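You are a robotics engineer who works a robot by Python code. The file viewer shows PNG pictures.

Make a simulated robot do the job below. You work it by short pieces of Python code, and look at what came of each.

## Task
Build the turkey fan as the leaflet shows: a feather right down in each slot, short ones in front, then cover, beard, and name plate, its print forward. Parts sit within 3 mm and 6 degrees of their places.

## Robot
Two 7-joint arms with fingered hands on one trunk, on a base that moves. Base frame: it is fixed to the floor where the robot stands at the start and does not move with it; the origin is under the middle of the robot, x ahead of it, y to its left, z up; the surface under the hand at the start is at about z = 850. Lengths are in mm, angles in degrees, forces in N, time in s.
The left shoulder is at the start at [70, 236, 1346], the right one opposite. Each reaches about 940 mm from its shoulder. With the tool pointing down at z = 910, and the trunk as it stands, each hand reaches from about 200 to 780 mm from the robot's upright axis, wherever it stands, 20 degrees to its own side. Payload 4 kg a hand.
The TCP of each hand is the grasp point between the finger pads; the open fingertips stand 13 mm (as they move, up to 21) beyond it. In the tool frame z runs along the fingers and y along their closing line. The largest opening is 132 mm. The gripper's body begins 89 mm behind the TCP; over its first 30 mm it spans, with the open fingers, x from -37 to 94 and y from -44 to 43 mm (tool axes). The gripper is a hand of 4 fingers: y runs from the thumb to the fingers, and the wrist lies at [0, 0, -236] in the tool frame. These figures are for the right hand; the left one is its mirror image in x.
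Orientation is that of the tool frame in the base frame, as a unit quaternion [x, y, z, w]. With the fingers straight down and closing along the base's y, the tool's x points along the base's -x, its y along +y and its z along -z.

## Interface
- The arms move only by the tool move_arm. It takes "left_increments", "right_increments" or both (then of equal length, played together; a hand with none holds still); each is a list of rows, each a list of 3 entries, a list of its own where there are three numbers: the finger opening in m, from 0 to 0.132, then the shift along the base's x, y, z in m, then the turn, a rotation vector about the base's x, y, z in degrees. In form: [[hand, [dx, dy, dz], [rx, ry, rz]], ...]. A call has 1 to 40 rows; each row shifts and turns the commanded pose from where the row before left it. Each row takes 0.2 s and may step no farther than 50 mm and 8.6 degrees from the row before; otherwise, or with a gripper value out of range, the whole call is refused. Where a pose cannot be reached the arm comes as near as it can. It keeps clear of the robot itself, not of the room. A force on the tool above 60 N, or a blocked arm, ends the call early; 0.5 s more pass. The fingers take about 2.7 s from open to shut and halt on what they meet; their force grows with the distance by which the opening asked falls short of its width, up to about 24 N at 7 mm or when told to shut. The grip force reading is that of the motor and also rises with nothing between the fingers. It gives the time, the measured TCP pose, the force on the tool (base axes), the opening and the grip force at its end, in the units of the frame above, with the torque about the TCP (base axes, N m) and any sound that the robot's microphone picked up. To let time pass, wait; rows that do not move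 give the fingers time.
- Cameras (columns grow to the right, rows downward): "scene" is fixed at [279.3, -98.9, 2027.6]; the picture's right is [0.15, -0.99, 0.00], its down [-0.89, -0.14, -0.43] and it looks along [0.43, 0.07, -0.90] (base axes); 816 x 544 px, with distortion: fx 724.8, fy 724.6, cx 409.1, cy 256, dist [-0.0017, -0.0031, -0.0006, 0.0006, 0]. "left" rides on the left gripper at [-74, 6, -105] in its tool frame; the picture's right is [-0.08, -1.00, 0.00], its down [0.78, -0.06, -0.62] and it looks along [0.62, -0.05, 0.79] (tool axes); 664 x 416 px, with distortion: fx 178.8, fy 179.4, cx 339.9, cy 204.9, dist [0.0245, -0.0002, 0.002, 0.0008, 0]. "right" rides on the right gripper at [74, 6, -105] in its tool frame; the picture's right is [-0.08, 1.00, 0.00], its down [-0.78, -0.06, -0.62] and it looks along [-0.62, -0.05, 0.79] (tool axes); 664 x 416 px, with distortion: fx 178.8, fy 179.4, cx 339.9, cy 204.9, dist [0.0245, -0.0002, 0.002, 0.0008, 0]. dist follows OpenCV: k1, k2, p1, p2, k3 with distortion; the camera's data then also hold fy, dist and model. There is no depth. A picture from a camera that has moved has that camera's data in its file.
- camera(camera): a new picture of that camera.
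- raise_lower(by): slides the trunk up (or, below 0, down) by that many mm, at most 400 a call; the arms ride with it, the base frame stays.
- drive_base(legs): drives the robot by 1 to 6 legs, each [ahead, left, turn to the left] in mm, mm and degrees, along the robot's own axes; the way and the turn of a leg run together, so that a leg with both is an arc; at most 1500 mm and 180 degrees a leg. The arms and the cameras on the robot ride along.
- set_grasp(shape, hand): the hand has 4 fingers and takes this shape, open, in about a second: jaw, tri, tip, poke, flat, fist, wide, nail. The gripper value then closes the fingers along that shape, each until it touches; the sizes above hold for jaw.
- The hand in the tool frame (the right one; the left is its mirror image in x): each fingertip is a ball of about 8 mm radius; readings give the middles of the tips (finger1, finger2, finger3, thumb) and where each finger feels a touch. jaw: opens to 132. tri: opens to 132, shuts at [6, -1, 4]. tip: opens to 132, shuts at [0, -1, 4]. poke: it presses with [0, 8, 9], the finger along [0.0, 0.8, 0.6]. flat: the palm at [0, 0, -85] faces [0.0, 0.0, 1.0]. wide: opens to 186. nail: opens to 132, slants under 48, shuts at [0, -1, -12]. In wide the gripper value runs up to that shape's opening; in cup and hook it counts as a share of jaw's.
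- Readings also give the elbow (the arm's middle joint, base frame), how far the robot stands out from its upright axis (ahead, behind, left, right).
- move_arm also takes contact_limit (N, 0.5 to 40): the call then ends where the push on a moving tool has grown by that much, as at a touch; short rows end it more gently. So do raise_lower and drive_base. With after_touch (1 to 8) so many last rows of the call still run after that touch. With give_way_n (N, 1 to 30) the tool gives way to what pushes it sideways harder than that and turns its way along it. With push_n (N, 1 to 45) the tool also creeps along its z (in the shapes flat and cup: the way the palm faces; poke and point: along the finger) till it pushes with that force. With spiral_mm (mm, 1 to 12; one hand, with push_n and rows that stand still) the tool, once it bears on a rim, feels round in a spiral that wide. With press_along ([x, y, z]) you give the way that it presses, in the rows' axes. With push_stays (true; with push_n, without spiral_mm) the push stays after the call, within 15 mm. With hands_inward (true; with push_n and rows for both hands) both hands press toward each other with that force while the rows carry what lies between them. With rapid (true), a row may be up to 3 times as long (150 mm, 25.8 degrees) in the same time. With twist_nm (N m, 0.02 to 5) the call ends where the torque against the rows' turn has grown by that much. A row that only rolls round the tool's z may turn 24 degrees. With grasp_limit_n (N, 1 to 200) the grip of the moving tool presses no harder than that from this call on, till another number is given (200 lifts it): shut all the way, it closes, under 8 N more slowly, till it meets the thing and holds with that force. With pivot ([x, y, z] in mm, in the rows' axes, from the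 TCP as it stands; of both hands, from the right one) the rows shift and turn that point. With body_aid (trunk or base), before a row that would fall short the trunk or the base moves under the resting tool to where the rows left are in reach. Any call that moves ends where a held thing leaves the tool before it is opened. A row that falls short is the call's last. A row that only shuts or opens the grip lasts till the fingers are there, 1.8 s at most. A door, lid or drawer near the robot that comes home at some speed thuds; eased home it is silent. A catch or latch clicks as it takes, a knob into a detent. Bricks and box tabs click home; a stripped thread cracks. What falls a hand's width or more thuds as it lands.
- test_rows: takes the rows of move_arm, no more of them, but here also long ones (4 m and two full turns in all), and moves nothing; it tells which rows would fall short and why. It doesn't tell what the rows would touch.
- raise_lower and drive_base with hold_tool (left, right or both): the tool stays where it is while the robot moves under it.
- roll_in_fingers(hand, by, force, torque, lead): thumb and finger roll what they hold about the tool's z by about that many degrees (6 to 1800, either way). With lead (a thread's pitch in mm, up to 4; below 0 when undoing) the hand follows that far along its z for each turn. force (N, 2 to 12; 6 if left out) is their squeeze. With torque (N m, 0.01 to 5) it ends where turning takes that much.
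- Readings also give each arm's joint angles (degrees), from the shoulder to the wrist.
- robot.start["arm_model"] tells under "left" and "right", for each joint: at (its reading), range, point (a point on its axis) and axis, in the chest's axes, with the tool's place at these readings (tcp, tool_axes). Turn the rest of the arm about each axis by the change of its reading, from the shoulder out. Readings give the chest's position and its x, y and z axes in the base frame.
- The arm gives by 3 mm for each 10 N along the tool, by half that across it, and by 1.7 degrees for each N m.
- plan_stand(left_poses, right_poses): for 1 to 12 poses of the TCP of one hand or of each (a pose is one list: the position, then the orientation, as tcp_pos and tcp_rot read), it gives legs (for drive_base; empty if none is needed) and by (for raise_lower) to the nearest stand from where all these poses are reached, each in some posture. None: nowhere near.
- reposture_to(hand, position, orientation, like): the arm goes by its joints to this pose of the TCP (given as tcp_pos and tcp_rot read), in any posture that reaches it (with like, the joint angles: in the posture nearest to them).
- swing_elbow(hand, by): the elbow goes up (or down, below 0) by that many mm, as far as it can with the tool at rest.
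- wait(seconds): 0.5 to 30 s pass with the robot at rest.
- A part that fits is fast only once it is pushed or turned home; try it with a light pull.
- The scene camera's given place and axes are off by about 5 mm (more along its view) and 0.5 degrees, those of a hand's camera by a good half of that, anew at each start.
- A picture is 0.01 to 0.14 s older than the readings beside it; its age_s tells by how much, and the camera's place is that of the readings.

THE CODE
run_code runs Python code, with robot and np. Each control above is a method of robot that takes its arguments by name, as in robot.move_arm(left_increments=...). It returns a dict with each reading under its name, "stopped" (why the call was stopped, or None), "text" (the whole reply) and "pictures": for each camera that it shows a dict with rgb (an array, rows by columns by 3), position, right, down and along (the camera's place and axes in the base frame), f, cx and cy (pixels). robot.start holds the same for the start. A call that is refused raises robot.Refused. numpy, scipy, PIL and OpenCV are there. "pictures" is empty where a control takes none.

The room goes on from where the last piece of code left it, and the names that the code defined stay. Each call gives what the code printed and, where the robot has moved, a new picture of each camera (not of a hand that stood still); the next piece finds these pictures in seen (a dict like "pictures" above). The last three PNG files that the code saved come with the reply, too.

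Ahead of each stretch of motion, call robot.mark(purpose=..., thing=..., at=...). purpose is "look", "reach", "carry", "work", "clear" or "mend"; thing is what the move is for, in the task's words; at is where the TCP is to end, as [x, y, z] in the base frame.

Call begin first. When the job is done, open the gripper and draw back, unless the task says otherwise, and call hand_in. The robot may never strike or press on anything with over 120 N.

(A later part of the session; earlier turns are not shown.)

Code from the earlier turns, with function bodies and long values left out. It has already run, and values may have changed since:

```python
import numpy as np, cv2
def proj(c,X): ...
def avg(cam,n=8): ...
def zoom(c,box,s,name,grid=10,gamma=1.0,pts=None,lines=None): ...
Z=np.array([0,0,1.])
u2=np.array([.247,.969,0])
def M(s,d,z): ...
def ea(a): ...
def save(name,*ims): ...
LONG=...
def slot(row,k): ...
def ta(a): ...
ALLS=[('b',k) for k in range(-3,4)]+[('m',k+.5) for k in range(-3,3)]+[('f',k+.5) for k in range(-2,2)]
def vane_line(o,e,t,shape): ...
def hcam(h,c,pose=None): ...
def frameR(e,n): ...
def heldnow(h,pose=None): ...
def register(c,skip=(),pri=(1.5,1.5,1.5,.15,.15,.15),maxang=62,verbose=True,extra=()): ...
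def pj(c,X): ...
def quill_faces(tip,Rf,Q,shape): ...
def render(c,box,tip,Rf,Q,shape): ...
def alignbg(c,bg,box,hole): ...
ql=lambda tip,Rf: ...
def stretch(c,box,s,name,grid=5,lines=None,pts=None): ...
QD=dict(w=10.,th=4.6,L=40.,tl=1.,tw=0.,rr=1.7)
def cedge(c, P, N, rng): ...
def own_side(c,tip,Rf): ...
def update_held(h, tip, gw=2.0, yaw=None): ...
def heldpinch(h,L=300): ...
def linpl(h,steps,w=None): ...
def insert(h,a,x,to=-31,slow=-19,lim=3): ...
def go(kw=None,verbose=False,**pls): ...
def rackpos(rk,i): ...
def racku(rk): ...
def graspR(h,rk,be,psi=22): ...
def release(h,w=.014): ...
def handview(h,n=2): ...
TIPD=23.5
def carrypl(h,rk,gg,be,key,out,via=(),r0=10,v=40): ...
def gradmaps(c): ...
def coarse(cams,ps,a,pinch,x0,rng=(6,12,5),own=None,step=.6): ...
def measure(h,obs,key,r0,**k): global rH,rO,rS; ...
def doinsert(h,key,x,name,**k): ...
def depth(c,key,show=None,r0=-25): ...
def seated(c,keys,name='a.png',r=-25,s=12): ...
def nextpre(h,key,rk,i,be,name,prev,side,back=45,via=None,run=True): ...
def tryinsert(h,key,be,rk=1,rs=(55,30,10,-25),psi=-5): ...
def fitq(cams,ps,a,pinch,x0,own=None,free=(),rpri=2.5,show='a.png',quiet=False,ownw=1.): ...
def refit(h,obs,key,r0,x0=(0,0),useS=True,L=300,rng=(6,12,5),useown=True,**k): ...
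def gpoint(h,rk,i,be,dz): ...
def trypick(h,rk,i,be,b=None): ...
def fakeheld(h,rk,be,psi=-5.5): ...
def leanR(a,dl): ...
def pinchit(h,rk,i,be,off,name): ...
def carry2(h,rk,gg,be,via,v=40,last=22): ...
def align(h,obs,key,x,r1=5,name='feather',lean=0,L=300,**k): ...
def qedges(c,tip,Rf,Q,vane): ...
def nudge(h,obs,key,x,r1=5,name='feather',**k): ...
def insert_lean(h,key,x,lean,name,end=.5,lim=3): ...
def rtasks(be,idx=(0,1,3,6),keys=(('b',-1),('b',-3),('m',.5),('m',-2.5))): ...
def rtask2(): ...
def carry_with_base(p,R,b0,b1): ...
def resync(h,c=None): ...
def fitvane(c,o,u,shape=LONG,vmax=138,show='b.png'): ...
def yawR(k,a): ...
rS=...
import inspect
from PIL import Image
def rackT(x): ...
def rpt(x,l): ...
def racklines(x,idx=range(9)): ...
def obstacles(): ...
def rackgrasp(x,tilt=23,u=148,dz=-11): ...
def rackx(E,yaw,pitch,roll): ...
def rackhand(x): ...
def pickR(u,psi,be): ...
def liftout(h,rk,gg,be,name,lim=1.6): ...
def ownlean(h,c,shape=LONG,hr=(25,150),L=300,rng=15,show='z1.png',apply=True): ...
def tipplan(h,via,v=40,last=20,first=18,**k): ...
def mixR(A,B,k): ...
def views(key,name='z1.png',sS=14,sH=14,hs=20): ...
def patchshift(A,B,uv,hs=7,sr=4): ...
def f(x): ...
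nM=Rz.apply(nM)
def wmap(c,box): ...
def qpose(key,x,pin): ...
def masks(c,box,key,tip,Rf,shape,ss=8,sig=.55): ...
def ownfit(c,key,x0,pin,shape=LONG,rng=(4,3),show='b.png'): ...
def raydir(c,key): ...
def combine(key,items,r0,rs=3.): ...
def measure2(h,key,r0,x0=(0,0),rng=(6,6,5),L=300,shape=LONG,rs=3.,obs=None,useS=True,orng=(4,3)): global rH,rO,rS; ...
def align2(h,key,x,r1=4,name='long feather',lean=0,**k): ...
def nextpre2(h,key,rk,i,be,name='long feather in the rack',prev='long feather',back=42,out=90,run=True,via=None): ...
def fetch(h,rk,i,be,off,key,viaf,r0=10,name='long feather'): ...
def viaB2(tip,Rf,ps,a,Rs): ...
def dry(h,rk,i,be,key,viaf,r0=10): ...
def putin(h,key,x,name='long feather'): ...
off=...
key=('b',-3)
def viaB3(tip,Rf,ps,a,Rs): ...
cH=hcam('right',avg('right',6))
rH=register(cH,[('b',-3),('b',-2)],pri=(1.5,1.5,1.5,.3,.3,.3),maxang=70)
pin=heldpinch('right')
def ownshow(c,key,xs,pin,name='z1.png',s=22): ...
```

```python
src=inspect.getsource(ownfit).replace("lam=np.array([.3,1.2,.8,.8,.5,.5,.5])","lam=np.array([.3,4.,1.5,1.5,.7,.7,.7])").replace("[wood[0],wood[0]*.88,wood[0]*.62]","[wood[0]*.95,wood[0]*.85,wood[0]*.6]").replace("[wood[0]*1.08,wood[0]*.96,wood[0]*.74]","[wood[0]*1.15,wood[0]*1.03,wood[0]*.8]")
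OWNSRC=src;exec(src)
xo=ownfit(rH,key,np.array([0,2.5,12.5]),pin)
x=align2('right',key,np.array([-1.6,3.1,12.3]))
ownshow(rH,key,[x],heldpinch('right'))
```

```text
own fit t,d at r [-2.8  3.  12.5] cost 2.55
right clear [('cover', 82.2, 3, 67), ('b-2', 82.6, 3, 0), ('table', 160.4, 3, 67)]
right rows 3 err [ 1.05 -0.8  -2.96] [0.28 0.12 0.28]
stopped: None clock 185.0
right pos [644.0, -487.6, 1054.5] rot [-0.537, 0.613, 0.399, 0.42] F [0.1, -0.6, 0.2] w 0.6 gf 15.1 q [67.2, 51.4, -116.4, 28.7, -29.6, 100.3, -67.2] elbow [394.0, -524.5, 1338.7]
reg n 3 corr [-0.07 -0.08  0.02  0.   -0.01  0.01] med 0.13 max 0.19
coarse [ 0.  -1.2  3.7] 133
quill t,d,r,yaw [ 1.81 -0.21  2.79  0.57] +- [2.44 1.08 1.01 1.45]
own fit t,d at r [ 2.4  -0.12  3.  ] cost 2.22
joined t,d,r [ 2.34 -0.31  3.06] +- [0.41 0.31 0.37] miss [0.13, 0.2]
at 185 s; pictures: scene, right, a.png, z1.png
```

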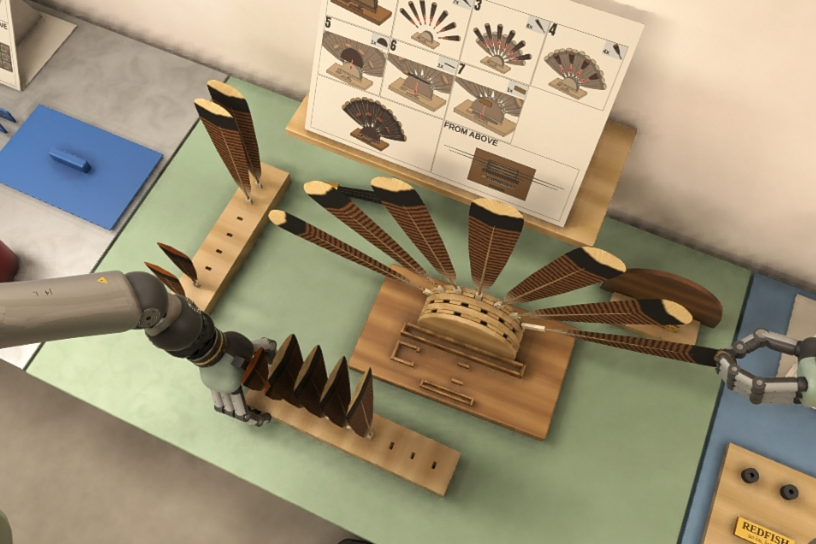

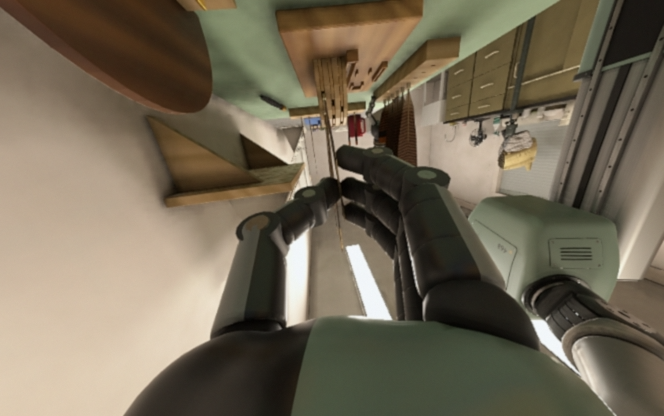

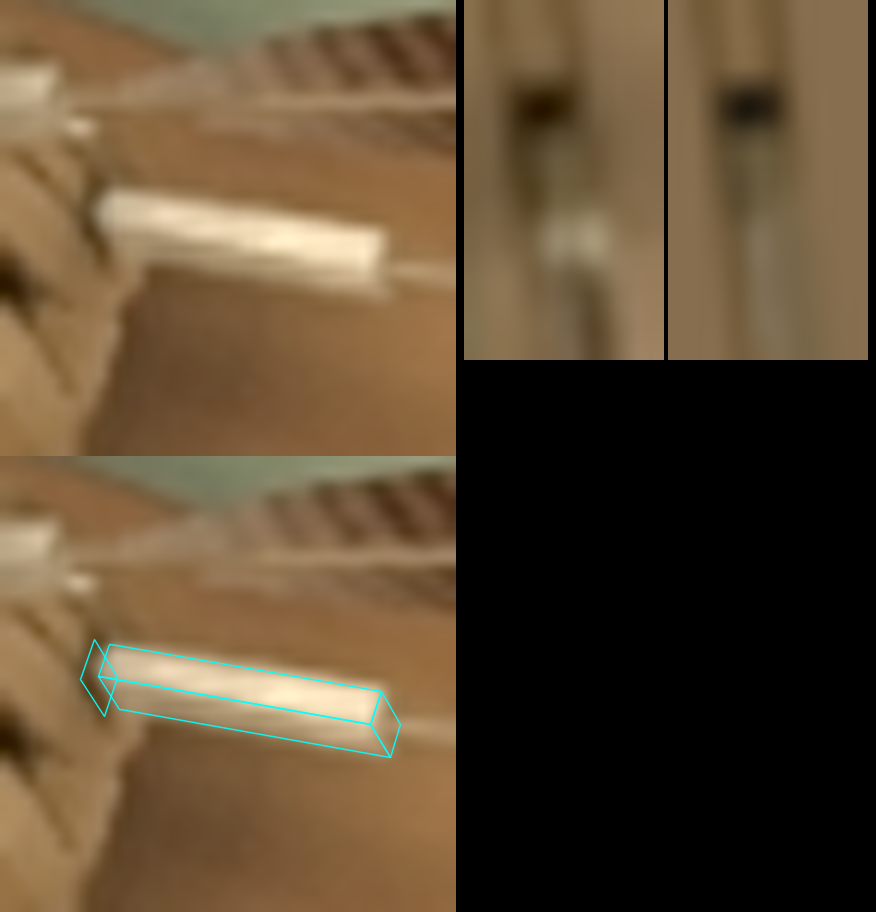

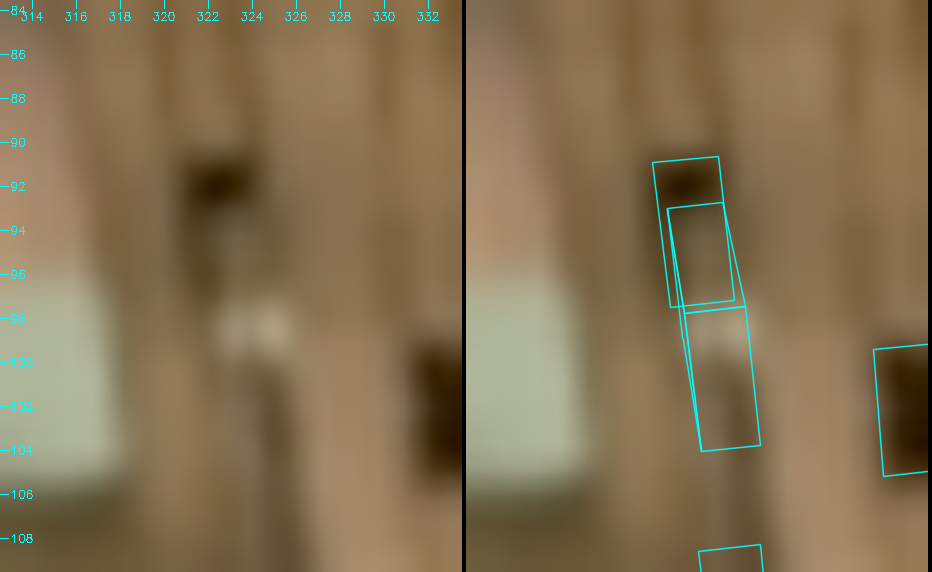

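```python
ok=putin('right',key,np.array([2.2,-.45,3.0]))
for k_,i_,bes in((('m',-2.5),3,(-5,-10)),(('m',-1.5),4,(-15,)),(('m',-.5),5,(-15,-20)),(('m',.5),6,(-20,))):
    for be in bes:trypick('right',2,i_,be);tryinsert('right',k_,be,2)
```

```text
right rows 18 err [ 1.68 -5.67  0.64] [0.28 0.21 0.14]
stopped: stopped in row 17 (right hand): the force on the tool changed by as much as was asked; the commanded pose now lies on the row's line, as far along as the tool got clock 188.8
right pos [651.3, -463.3, 1041.8] rot [-0.536, 0.614, 0.399, 0.42] F [-0.2, -1.6, 0.4] w 0.9 gf 15.7 q [66.3, 51.2, -113.4, 32.3, -31.6, 95.6, -68.3] elbow [396.6, -522.6, 1329.8]
tip r by arm -26.0
['left_touch: [[-23.2, 32.7, 5.6], [0.6, 32.8, 5.4], [23.0, 33.1, 4.9], [0.0, -37.0, 3.2]]', 'right_touch: [[23.6, -0.9, 4.5], [0.3, 0.5, 4.0], [-22.9, 0.7, 2.7], [0.0, -1.6, 2.0]]']
depth by readings -25.3
depths [(('b', -3), -25.0)]
pick 3 -5 margins [16. 17. 25. 26.]
right clear [('r2_4', 4.3, 1, 50), ('r2_5', 37.8, 2, 53), ('r2_6', 62.2, 2, 56)]
('m', -2.5) -5 margins [18. 26. 30. 34.]
right clear [('b-2', 20.8, 3, 0), ('cover', 131.8, 3, 67), ('b-1', 137.2, 3, 0), ('shelf', 172.8, 3, 48)]
pick 3 -10 margins [19. 20. 26. 27.]
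right clear [('r2_4', 4.0, 1, 50), ('r2_5', 37.6, 2, 53), ('r2_6', 62.0, 2, 56)]
('m', -2.5) -10 margins [18. 27. 32. 39.]
right clear [('b-2', 21.7, 3, 0), ('cover', 121.6, 3, 67), ('b-1', 139.1, 3, 0), ('shelf', 173.0, 3, 47)]
pick 4 -15 margins [27. 28. 21. 22.]
right clear [('r2_3', -6.1, 1, 19), ('r2_5', 3.8, 1, 50), ('r2_6', 37.5, 2, 53)]
('m', -1.5) -15 margins [22. 25. 28. 33.]
right clear [('b-2', 18.9, 3, 30), ('b-1', 22.8, 3, 0), ('b0', 141.1, 3, 0), ('leaflet', 155.7, 3, 56)]
pick 5 -15 margins [32. 33. 16. 16.]
right clear [('r2_4', -6.1, 1, 19), ('r2_3', 0.0, 1, 24), ('r2_6', 3.8, 1, 50)]
('m', -0.5) -15 margins [23. 25. 26. 28.]
right clear [('b-1', 18.9, 3, 30), ('b0', 22.8, 3, 0), ('b-2', 123.5, 3, 67), ('leaflet', 127.7, 3, 56)]
pick 5 -20 margins [35. 36. 16. 16.]
right clear [('r2_4', -6.6, 1, 19), ('r2_3', -0.1, 1, 24), ('r2_6', 3.6, 1, 50)]
('m', -0.5) -20 margins [26. 27. 28. 29.]
right clear [('b-1', 18.5, 3, 30), ('b0', 24.0, 3, 0), ('b-2', 110.8, 3, 67), ('leaflet', 126.7, 3, 56)]
pick 6 -20 margins [36. 35.  9. 10.]
right clear [('r2_5', -6.6, 1, 19), ('r2_4', -0.1, 1, 24), ('r2_3', 35.7, 1, 24)]
('m', 0.5) -20 margins [20. 22. 23. 24.]
right clear [('b0', 18.5, 3, 30), ('b1', 24.0, 3, 0), ('b-1', 110.8, 3, 67), ('leaflet', 129.0, 3, 56)]
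at 189 s; pictures: scene, right, z1.png
```

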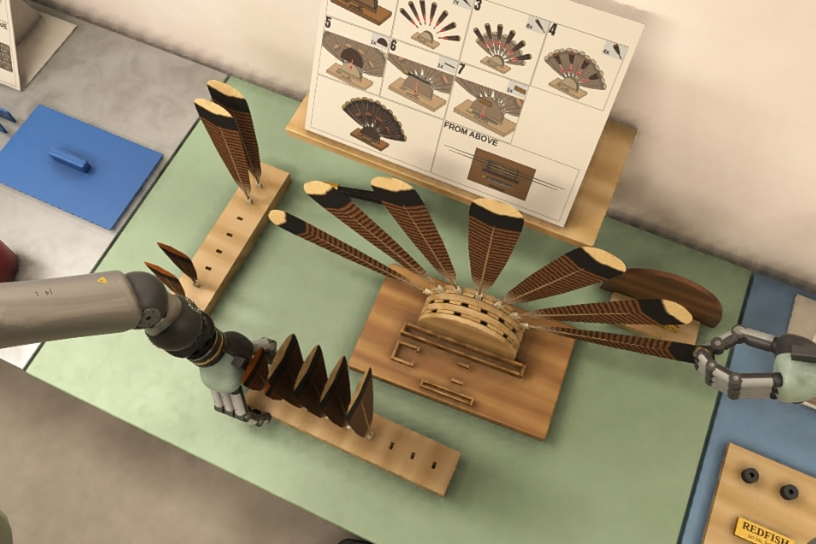

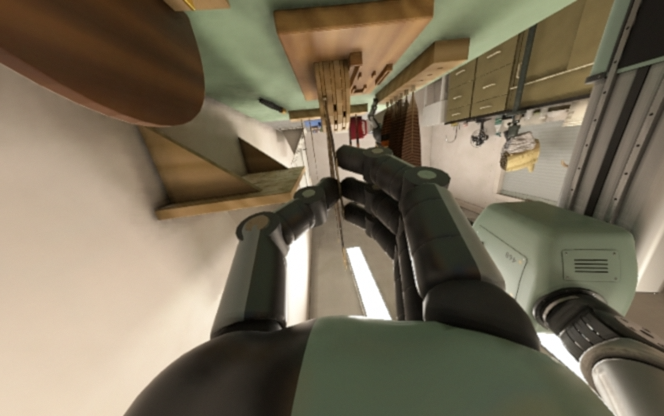

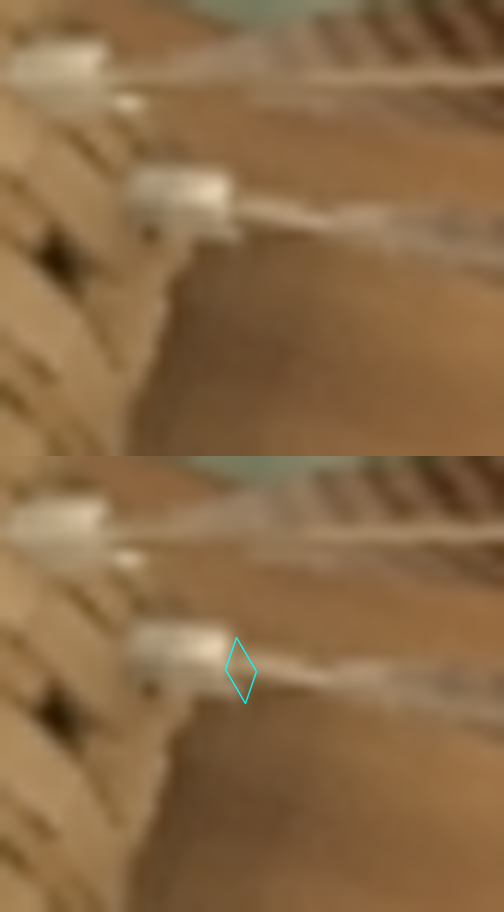

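```python
off=nextpre2('right',key,2,3,-5,back=38,out=100)
key=('m',-2.5)
def viaM(tip,Rf,ps,a,Rs): return [(tip+Z*25-u2*8,Rf),(M(-40,-200,960),mixR(Rf,Rs,.3)),(ps+ea(a)*34-nM*80+Z*3,mixR(Rf,Rs,.9)),(ps+ea(a)*32-nM*7,Rs)]
dry('right',2,3,-5,key,viaM)
```

```text
right clear [('b-3', 7.1, 0, 45), ('r2_3', 9.4, 18, 15), ('r2_4', 23.2, 18, 45), ('r2_5', 53.1, 18, 46), ('b-2', 64.9, 5, 56)]
['every row is in reach']
open 15.3 [-0.1, -0.1, 0.5] ['left_touch: [[-23.0, 33.1, 5.7], [0.1, 32.8, 4.3], [23.2, 32.2, 4.7], [0.2, -37.1, 3.2]]']
right rows 21 err [ 1.63 -0.48 -0.86] [-0.37  0.25  0.06]
stopped: None clock 195.5
right pos [499.5, -7.0, 1201.2] rot [0.972, -0.133, -0.02, -0.191] F [0.3, -0.7, 0.3] w 12.8 gf 0.0 q [110.8, 27.9, -101.6, 129.1, -55.2, 7.3, -60.1] elbow [482.3, -406.6, 1546.4]
vane du,dw,dz,yaw,lean [ 3.6   0.91 -0.15  0.9  -1.3 ] n 14 med 0.14
margins [24. 25. 26. 28. 26. 25. 23. 21. 18. 17. 16. 15. 14. 14. 13. 14. 14. 15. 18. 23. 27. 29.] n 22
right clear [('hub', 9.1, 19, 207), ('b-2', 16.5, 19, 117), ('b-3', 16.5, 19, 112), ('rack2', 27.4, 0, 207), ('r2_4', 38.3, 0, 48), ('b-1', 48.3, 19, 207)]
at 196 s; pictures: scene, right, b.png
```

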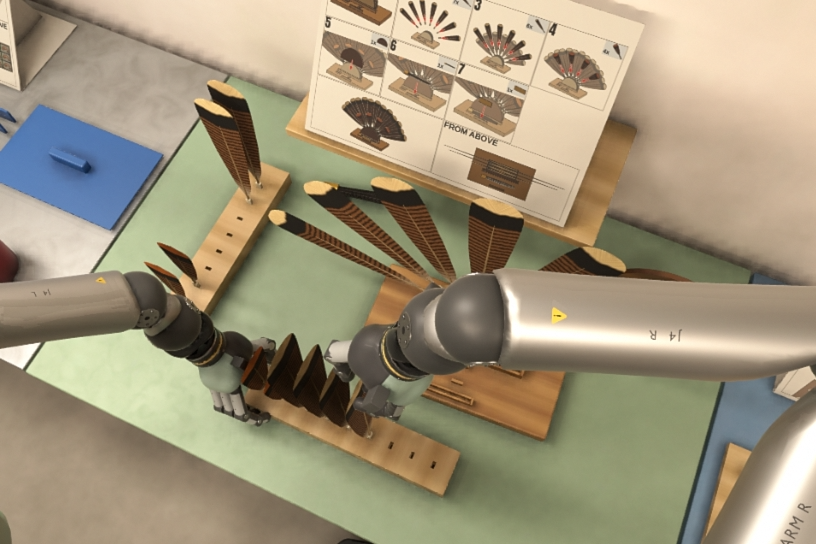

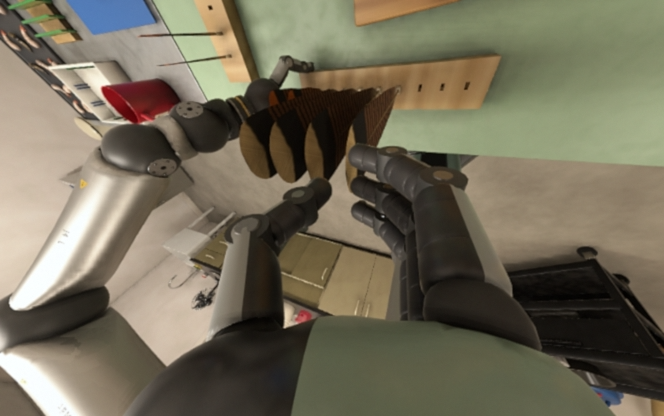

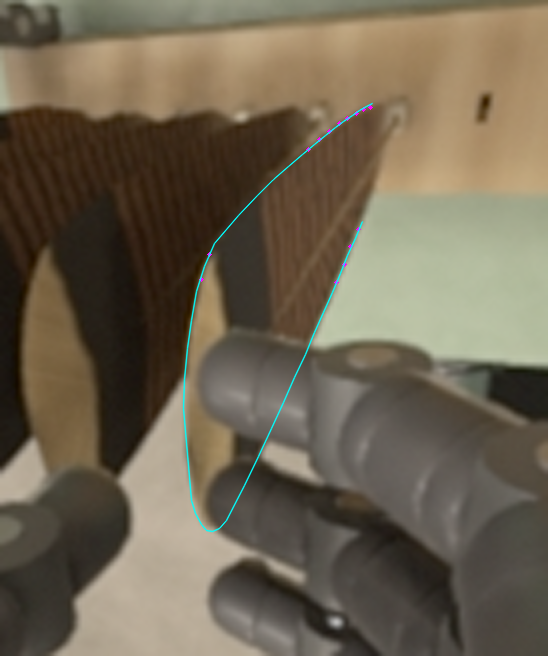

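```python
x=fetch('right',2,3,-5,off,key,viaM,r0=9)
ownshow(rH,key,[x],heldpinch('right'),'z2.png')
```

```text
right rows 9 err [ 0.5  -1.29 -2.17] [-0.26  0.24  0.06]
stopped: None clock 197.7
right pos [498.4, -4.1, 1162.8] rot [0.972, -0.133, -0.02, -0.192] F [0.0, 0.3, -0.1] w 12.8 gf 0.2 q [106.4, 26.5, -104.4, 128.2, -53.8, 1.9, -62.4] elbow [496.8, -398.2, 1520.7]
grip 2.3 15.6 [[23.0, 1.3, 6.8], [-0.2, 1.2, 6.7], [-22.6, 0.1, 6.6], [-0.2, -4.0, -0.1]]
right rows 9 err [ 0.87 -1.54 -1.93] [-0.37  0.18 -0.08]
stopped: None clock 201.2
right pos [498.8, -4.4, 1193.5] rot [0.99, -0.126, -0.05, 0.041] F [-0.3, -0.2, 0.4] w 2.4 gf 15.1 q [117.6, 3.3, -106.4, 109.5, -69.1, 28.1, -60.2] elbow [498.2, -263.1, 1595.6]
touch [[22.9, 0.0, 3.6], [0.3, -0.1, 3.4], [-22.5, 0.6, 4.2], [0.3, -1.7, 3.3]]
own lean: tip off by 14.2 score 36.5
right clear [('rack2', 7.6, 0, 207), ('hub', 8.2, 22, 207), ('r2_4', 13.4, 0, 48), ('b-2', 16.5, 22, 82), ('b-3', 16.5, 22, 79)]
['every row is in reach']
right rows 22 err [ 3.29  0.17 -2.58] [0.13 0.18 0.29]
stopped: None clock 206.7
right pos [635.4, -452.6, 1123.5] rot [-0.574, 0.65, 0.365, 0.34] F [0.0, -0.1, -0.4] w 1.3 gf 15.2 q [92.0, 61.4, -123.0, 57.1, -60.7, 76.9, -81.6] elbow [370.7, -562.6, 1429.3]
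reg n 2 corr [-0.05 -0.09 -0.36  0.01 -0.02 -0.03] med 0.21 max 1.9
coarse [-0.  -1.8 10.9] 133
quill t,d,r,yaw [-0.35  0.71 13.02 -1.52] +- [2.12 1.02 1.35 1.46]
own fit t,d at r [-1.56  2.45 12.68] cost 2.53
joined t,d,r [-1.71  1.81 11.97] +- [0.39 0.31 0.44] miss [0.41, 0.68]
at 207 s; pictures: scene, right, z1.png, a.png, z2.png
```

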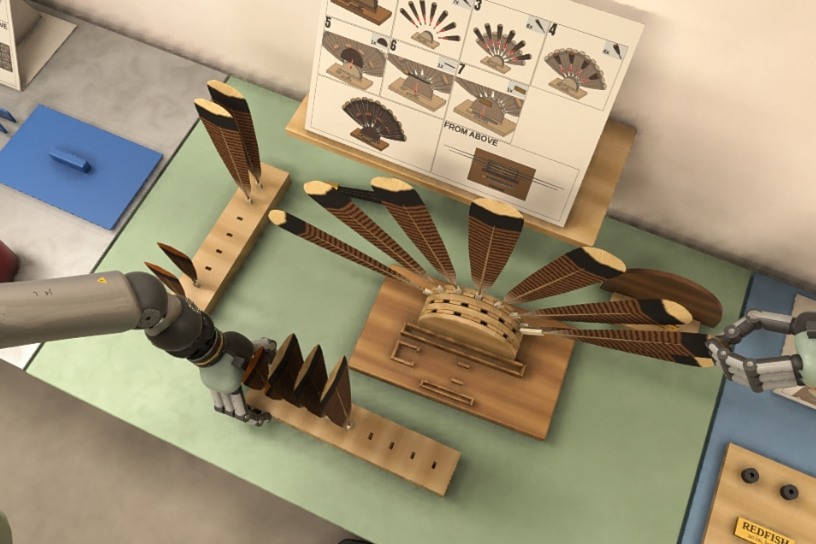

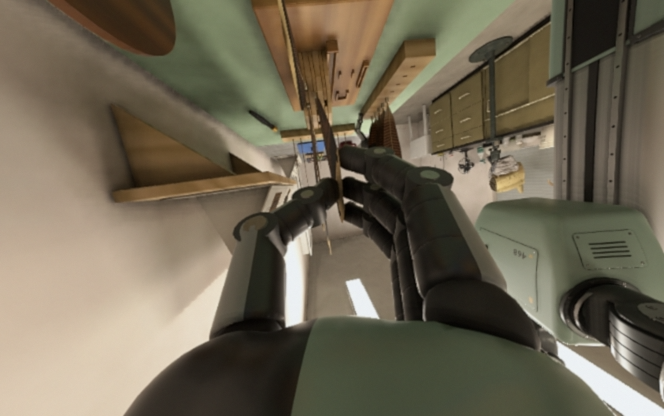

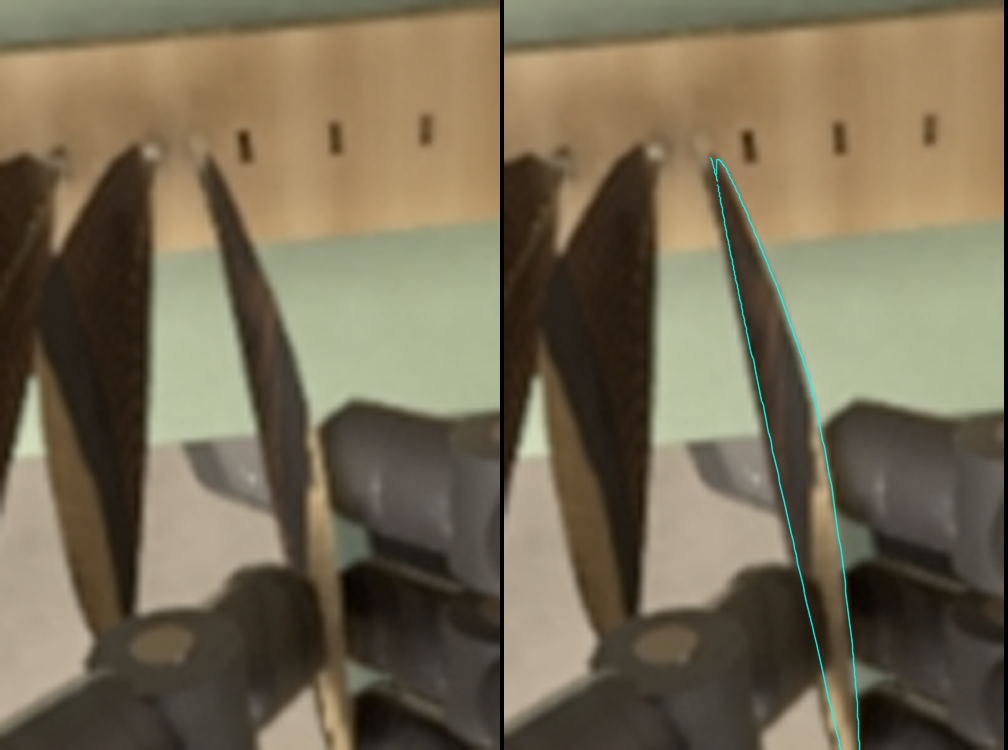

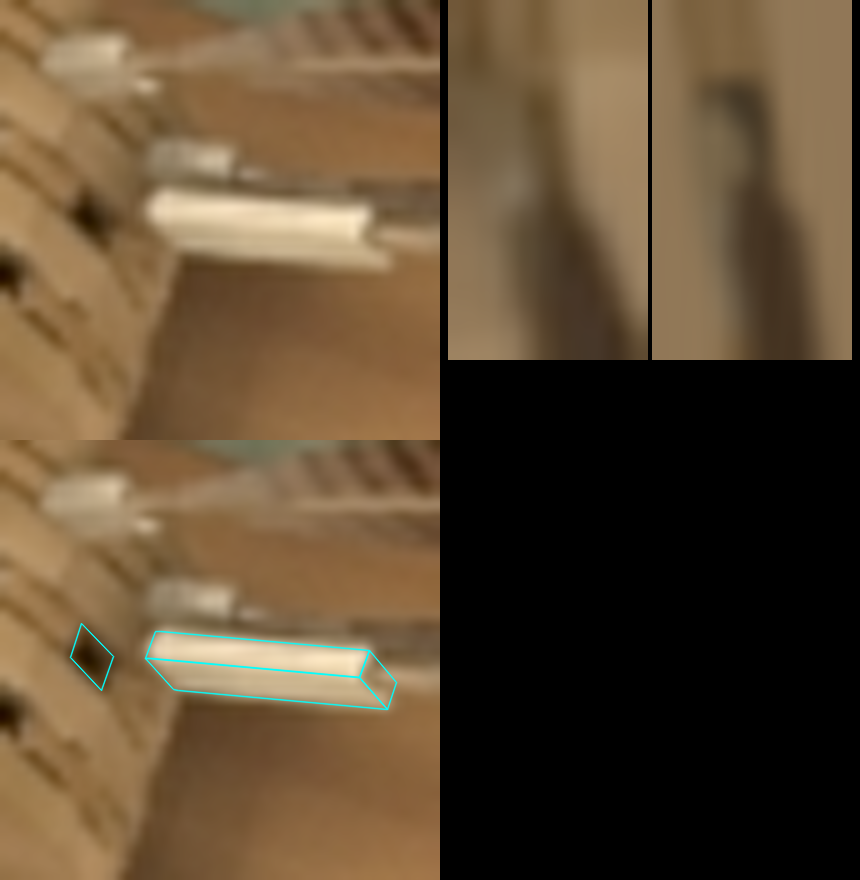

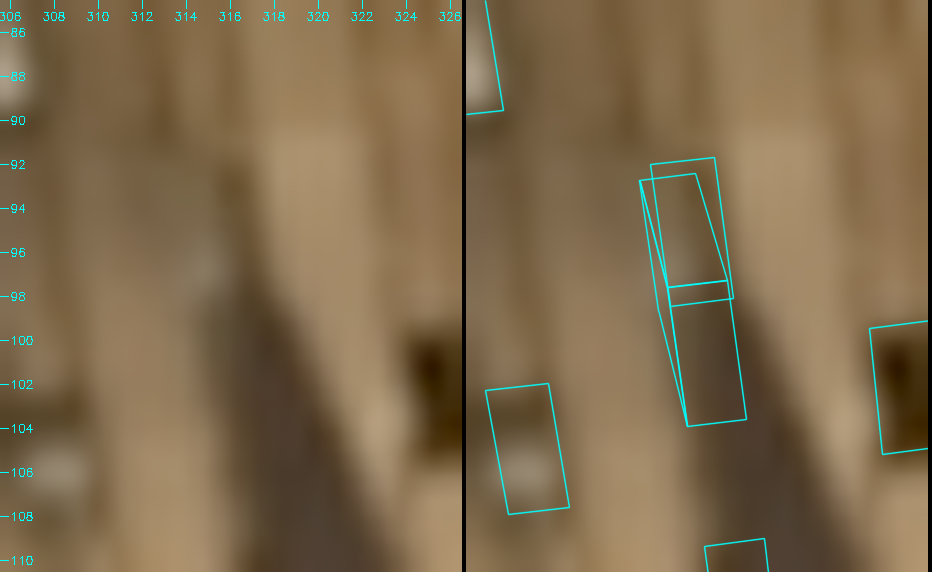

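```python
cH=hcam('right',avg('right',6));rH=register(cH,[('m',-2.5)],pri=(1.5,1.5,1.5,.3,.3,.3),maxang=68);v=raydir(rS,key);xs=np.array([-.35,.71,13.02])
H1,H2=xs-v*4,xs-v*6;print(H1,H2);pin=heldpinch('right')
ownshow(rH,key,[H1,H2],pin)
b=(304,82,330,112);stretch(rH,b,20,'z2.png',2);i0=np.array(Image.open('z2.png'));w=wmap(rH,b);im=np.clip(w*8+60,0,255).astype(np.uint8);zoom(np.dstack([im]*3),b,20,'z2.png',2);save('z2.png',i0,np.array(Image.open('z2.png')))
```

```text
reg n 3 corr [-0.07  0.08 -0.18 -0.02 -0.03 -0.03] med 0.52 max 1.88
[-3.42  2.17 10.91] [-4.95  2.9   9.85]
at 207 s; pictures: z1.png, z2.png
```

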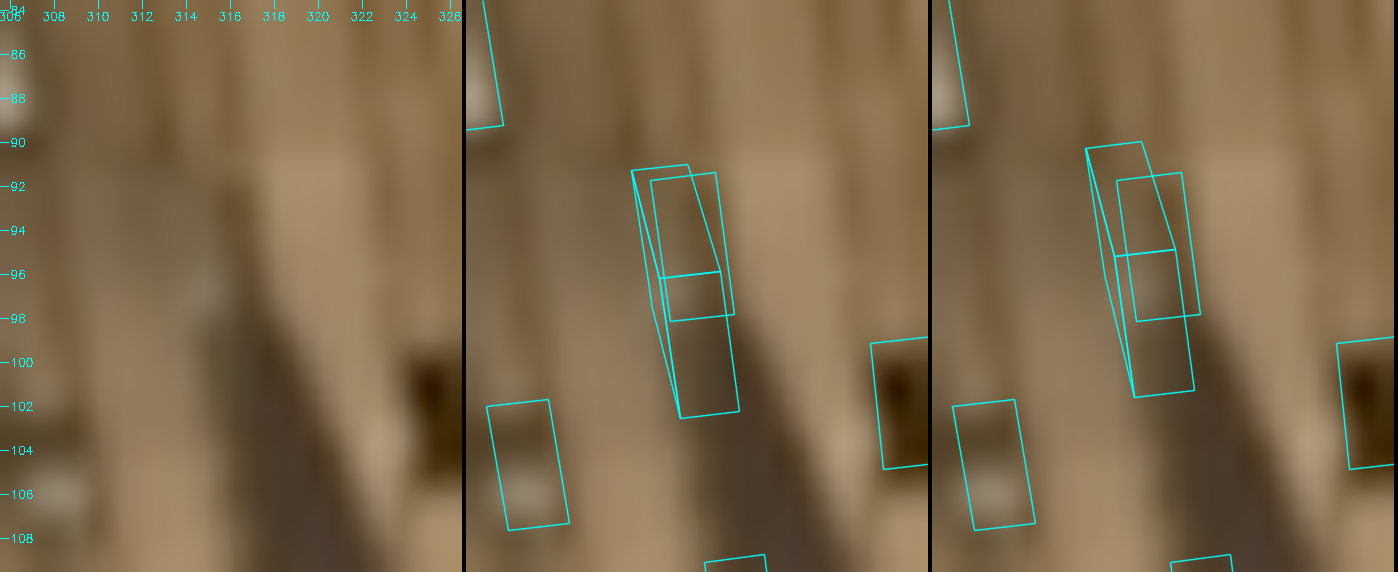

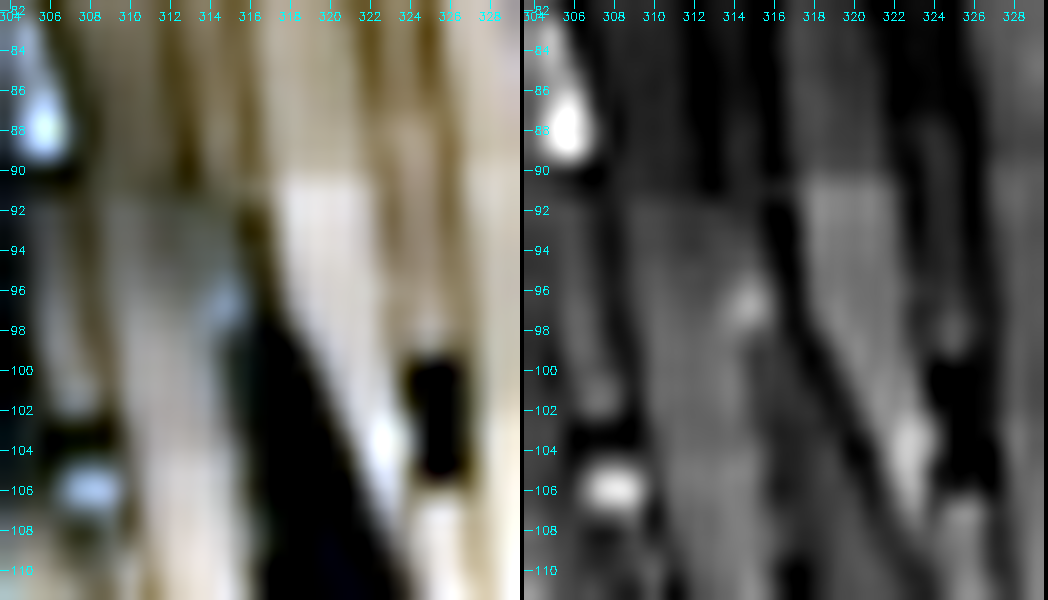

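```python
def occluded(h,c,shape=LONG):
    tip,Rf=heldnow(h);V=pj(c,vane_line(tip+Rf.apply([0,0,TIPD]),Rf.apply(Z),Rf.apply([0,1,0]),shape)).astype(np.float32);hull=cv2.convexHull(np.r_[V,pj(c,[tip]).astype(np.float32)])
    return [k for k in ALLS if cv2.pointPolygonTest(hull,tuple(float(q) for q in proj(c,slot(*k)[0])),True)>-3.8]
src=inspect.getsource(measure2).replace("rH=register(cH,near,pri=(1.5,1.5,1.5,.3,.3,.3))","rH=register(cH,near+occluded(h,cH,shape),pri=(1.5,1.5,1.5,.3,.3,.3),maxang=66)");M2SRC=src;exec(src)
x=align2('right',key,np.array([-4.7,2.8,10.]))
ownshow(rH,key,[x],heldpinch('right'))
```

```text
right clear [('b-3', 29.2, 3, 30), ('b-2', 32.8, 3, 0), ('cover', 140.8, 3, 67)]
right rows 3 err [ 2.65  0.69 -1.92] [0.1  0.27 0.52]
stopped: None clock 207.7
right pos [635.8, -447.4, 1120.6] rot [-0.574, 0.644, 0.373, 0.341] F [0.4, 0.5, -0.1] w 1.3 gf 15.1 q [91.2, 60.4, -123.2, 56.3, -60.0, 78.3, -81.5] elbow [377.5, -560.1, 1424.8]
reg n 1 corr [ 0.01  0.03  0.02 -0.01  0.    0.  ] med 0.0 max 0.0
coarse [ 0.  -2.4  3.7] 133
quill t,d,r,yaw [ 1.21 -0.81  4.83 -1.21] +- [2.15 1.04 1.42 1.47]
own fit t,d at r [ 2.21 -0.19  3.94] cost 2.51
joined t,d,r [ 1.7  -0.66  5.03] +- [0.39 0.31 0.43] miss [0.35, 0.57]
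at 208 s; pictures: scene, right, a.png, z1.png
```

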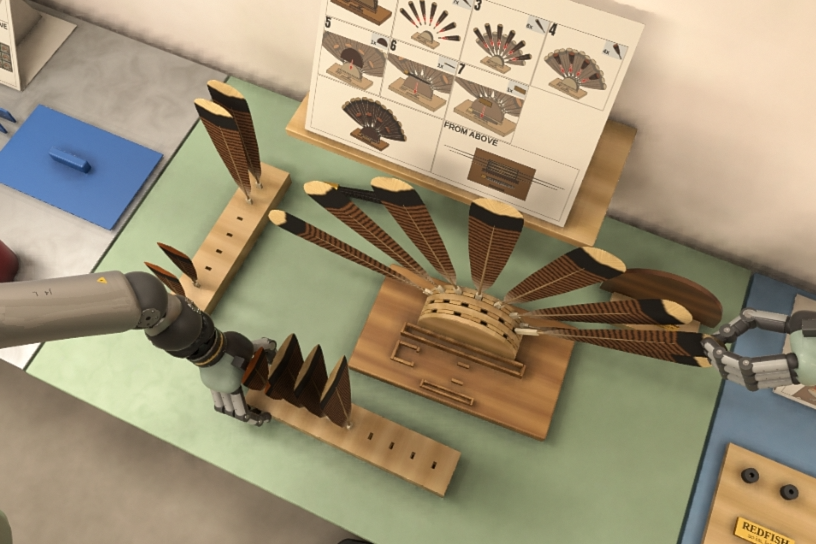

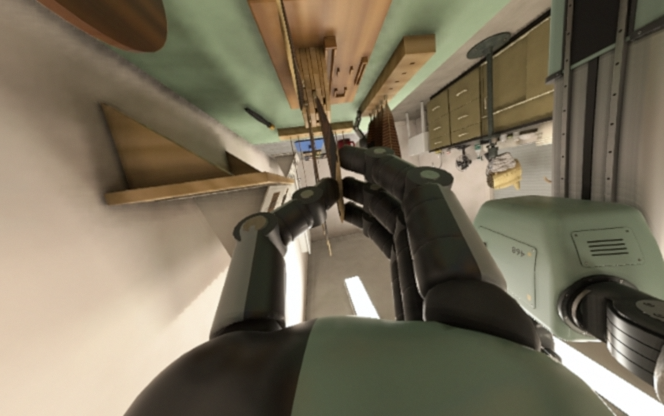

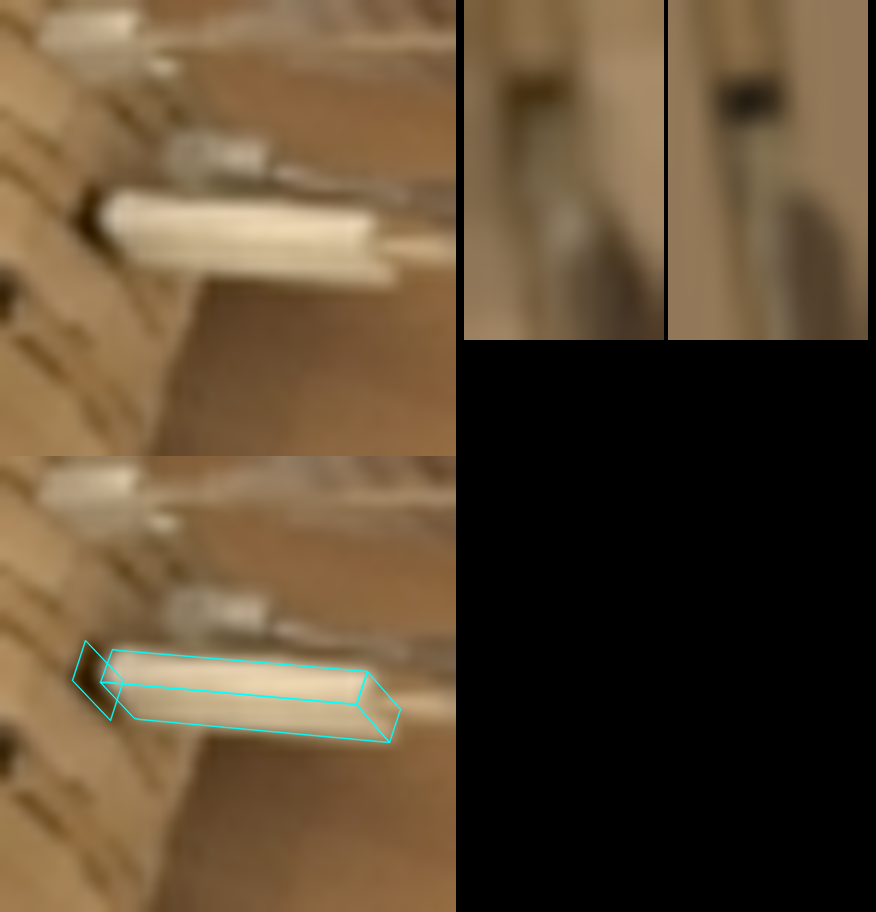

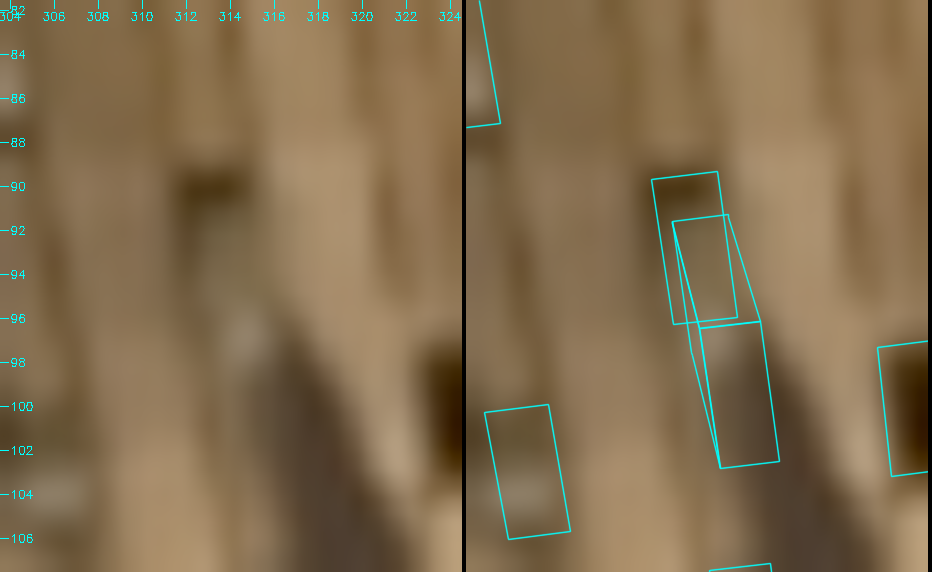

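```python
ok=putin('right',key,np.array([.1,-.2,4.1]))
if ok: off=nextpre2('right',key,2,4,-15,back=38,out=100)
```

```text
right rows 18 err [ 0.53 -4.09  1.06] [0.1  0.27 0.52]
stopped: stopped in row 17 (right hand): the force on the tool changed by as much as was asked; the commanded pose now lies on the row's line, as far along as the tool got clock 211.6
right pos [639.8, -424.4, 1103.0] rot [-0.574, 0.644, 0.373, 0.341] F [0.2, -0.9, 0.8] w 1.3 gf 14.9 q [85.3, 60.9, -114.6, 58.9, -58.4, 72.9, -78.3] elbow [373.0, -558.1, 1411.8]
tip r by arm -27.2
['left_touch: [[-22.1, 33.6, 4.5], [-0.6, 33.0, 5.7], [23.2, 33.4, 5.1], [0.1, -36.9, 2.3]]', 'right_touch: [[23.7, 0.0, 2.7], [-0.4, -0.7, 4.4], [-23.7, -0.3, 3.8], [0.4, -2.3, 2.5]]']
depth by readings -25.1
depths [(('m', -2.5), -24.4)]
right clear [('m-2.5', 6.4, 0, 45), ('r2_4', 9.6, 17, 15), ('r2_5', 23.0, 17, 45), ('b-3', 32.5, 0, 45), ('b-2', 34.2, 0, 45)]
['every row is in reach']
open 14.1 [0.3, 0.1, -0.4] ['left_touch: [[-22.5, 33.3, 4.8], [-0.6, 33.2, 5.5], [22.6, 32.9, 5.2], [0.1, -37.2, 2.4]]']
right rows 20 err [ 0.31 -1.23 -0.44] [-0.4   0.24  0.29]
stopped: None clock 218.0
right pos [509.9, 26.4, 1201.5] rot [0.963, -0.147, -0.105, -0.2] F [-0.6, -0.3, 0.4] w 13.5 gf 0.1 q [108.3, 24.0, -103.1, 118.3, -50.7, 17.4, -62.5] elbow [497.8, -384.0, 1538.6]
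vane du,dw,dz,yaw,lean [ 3.71  0.11 -0.18  0.79 -1.55] n 17 med 0.17
at 218 s; pictures: scene, right, z1.png, b.png
```

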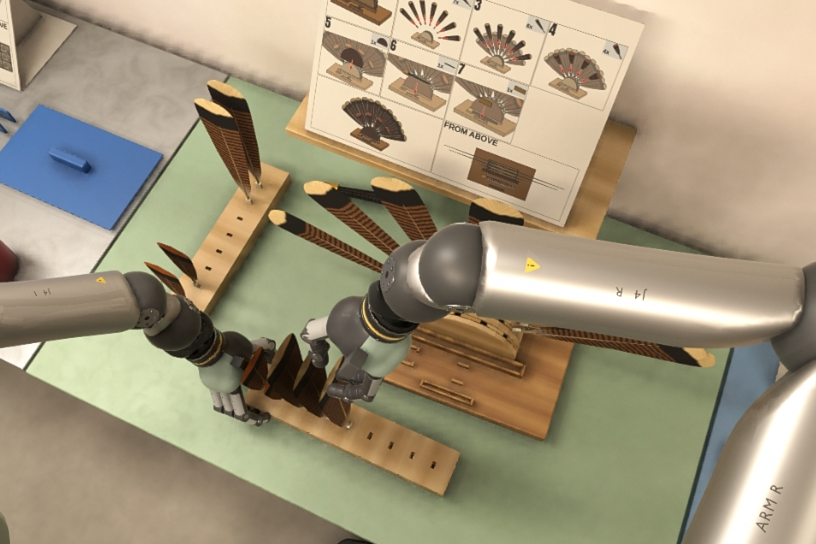

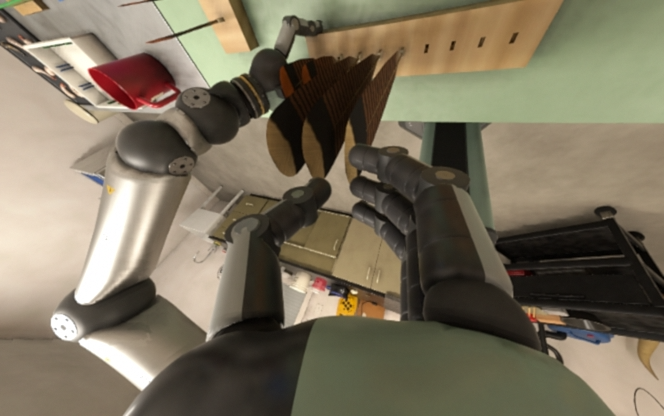

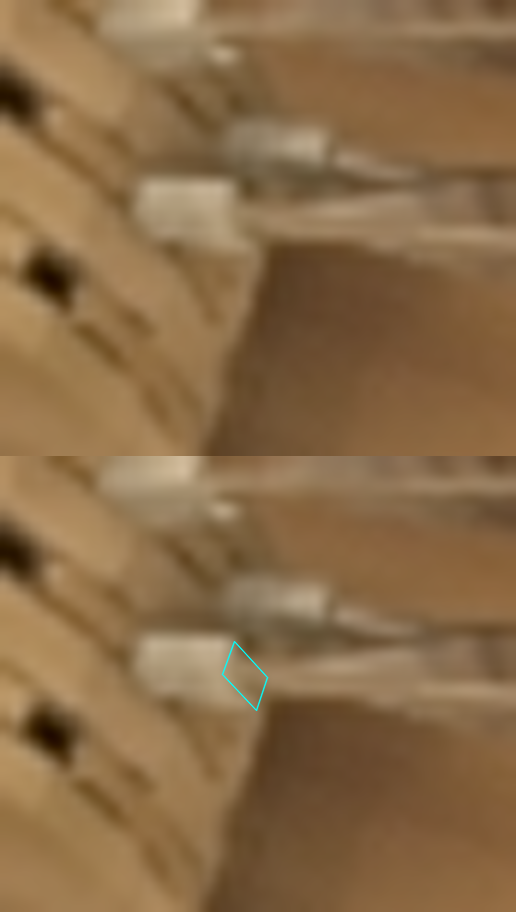

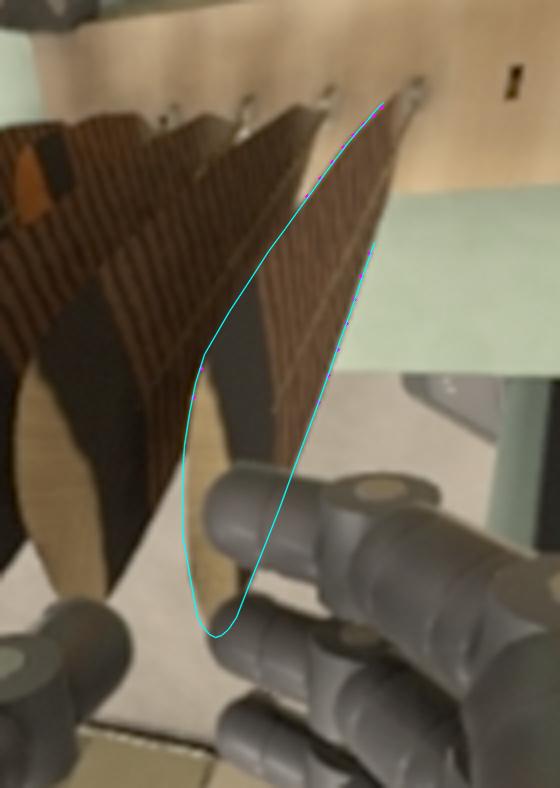

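```python
ownlean.__defaults__=(LONG,(20,110),300,20,'z1.png',True)
key=('m',-1.5)
def viaM(tip,Rf,ps,a,Rs): return [(tip+Z*25-u2*8,Rf),(M(-5,-205,975),mixR(Rf,Rs,.3)),(ps+ea(a)*36-nM*80+Z*3,mixR(Rf,Rs,.9)),(ps+ea(a)*32-nM*7,Rs)]
dry('right',2,4,-15,key,viaM)
x=fetch('right',2,4,-15,off,key,viaM,r0=8)
ownshow(rH,key,[x],heldpinch('right'),'z2.png')
```

```text
margins [21. 21. 22. 29. 28. 28. 26. 25. 22. 22. 21. 21. 20. 20. 18. 19. 18. 20. 24. 26. 28.] n 21
right clear [('hub', 8.8, 18, 207), ('b-1', 16.5, 18, 117), ('b-2', 16.5, 18, 112), ('rack2', 27.4, 0, 207), ('m-2.5', 28.6, 18, 70), ('r2_5', 36.9, 0, 48)]
right rows 9 err [ 0.37 -2.54 -0.46] [-0.4   0.24  0.29]
stopped: None clock 220.3
right pos [510.8, 28.7, 1163.7] rot [0.963, -0.147, -0.105, -0.2] F [0.4, -0.3, -0.5] w 13.5 gf 0.0 q [105.0, 22.6, -106.5, 117.2, -48.3, 13.4, -64.6] elbow [506.2, -376.3, 1519.1]
grip 0.3 14.9 [[23.9, 2.8, 7.4], [0.0, 1.9, 7.5], [-22.6, 0.6, 7.1], [0.2, -3.9, 0.7]]
right rows 9 err [2.07 0.52 0.6 ] [-0.54  0.08  0.01]
stopped: None clock 224.1
right pos [512.6, 31.7, 1195.2] rot [0.983, -0.121, -0.135, 0.031] F [-0.5, 0.7, 0.2] w 0.0 gf 14.9 q [115.5, -1.1, -109.4, 96.0, -67.1, 39.1, -68.9] elbow [500.0, -233.6, 1579.9]
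touch [[23.2, 1.7, 4.2], [-0.7, 0.9, 4.9], [-23.4, 1.0, 4.7], [0.3, 0.0, 3.0]]
own lean: tip off by -11.0 score 67.4
right clear [('hub', 6.8, 20, 207), ('rack2', 8.8, 0, 207), ('r2_5', 12.5, 0, 48), ('b-1', 16.5, 20, 176), ('b-2', 16.5, 20, 170)]
['every row is in reach']
right rows 20 err [ 1.5  -0.21 -2.48] [-0.22  0.24  0.24]
stopped: None clock 229.0
right pos [655.6, -347.6, 1224.3] rot [-0.591, 0.699, 0.277, 0.291] F [0.1, -0.1, -0.3] w 0.0 gf 14.9 q [109.0, 70.5, -112.2, 91.4, -57.5, 46.9, -47.3] elbow [322.7, -585.4, 1475.0]
reg n 2 corr [-0.46 -0.22 -0.71  0.14 -0.02 -0.13] med 0.15 max 0.18
coarse [-3.6  1.2 11.7] 142
quill t,d,r,yaw [-4.47  1.06 12.72 -0.12] +- [1.32 0.99 1.93 1.51]
own fit t,d at r [-5.76  3.49 12.43] cost 2.35
joined t,d,r [-5.7   2.68 10.39] +- [0.33 0.32 0.62] miss [0.56, 0.93]
at 229 s; pictures: scene, right, z1.png, a.png, z2.png
```

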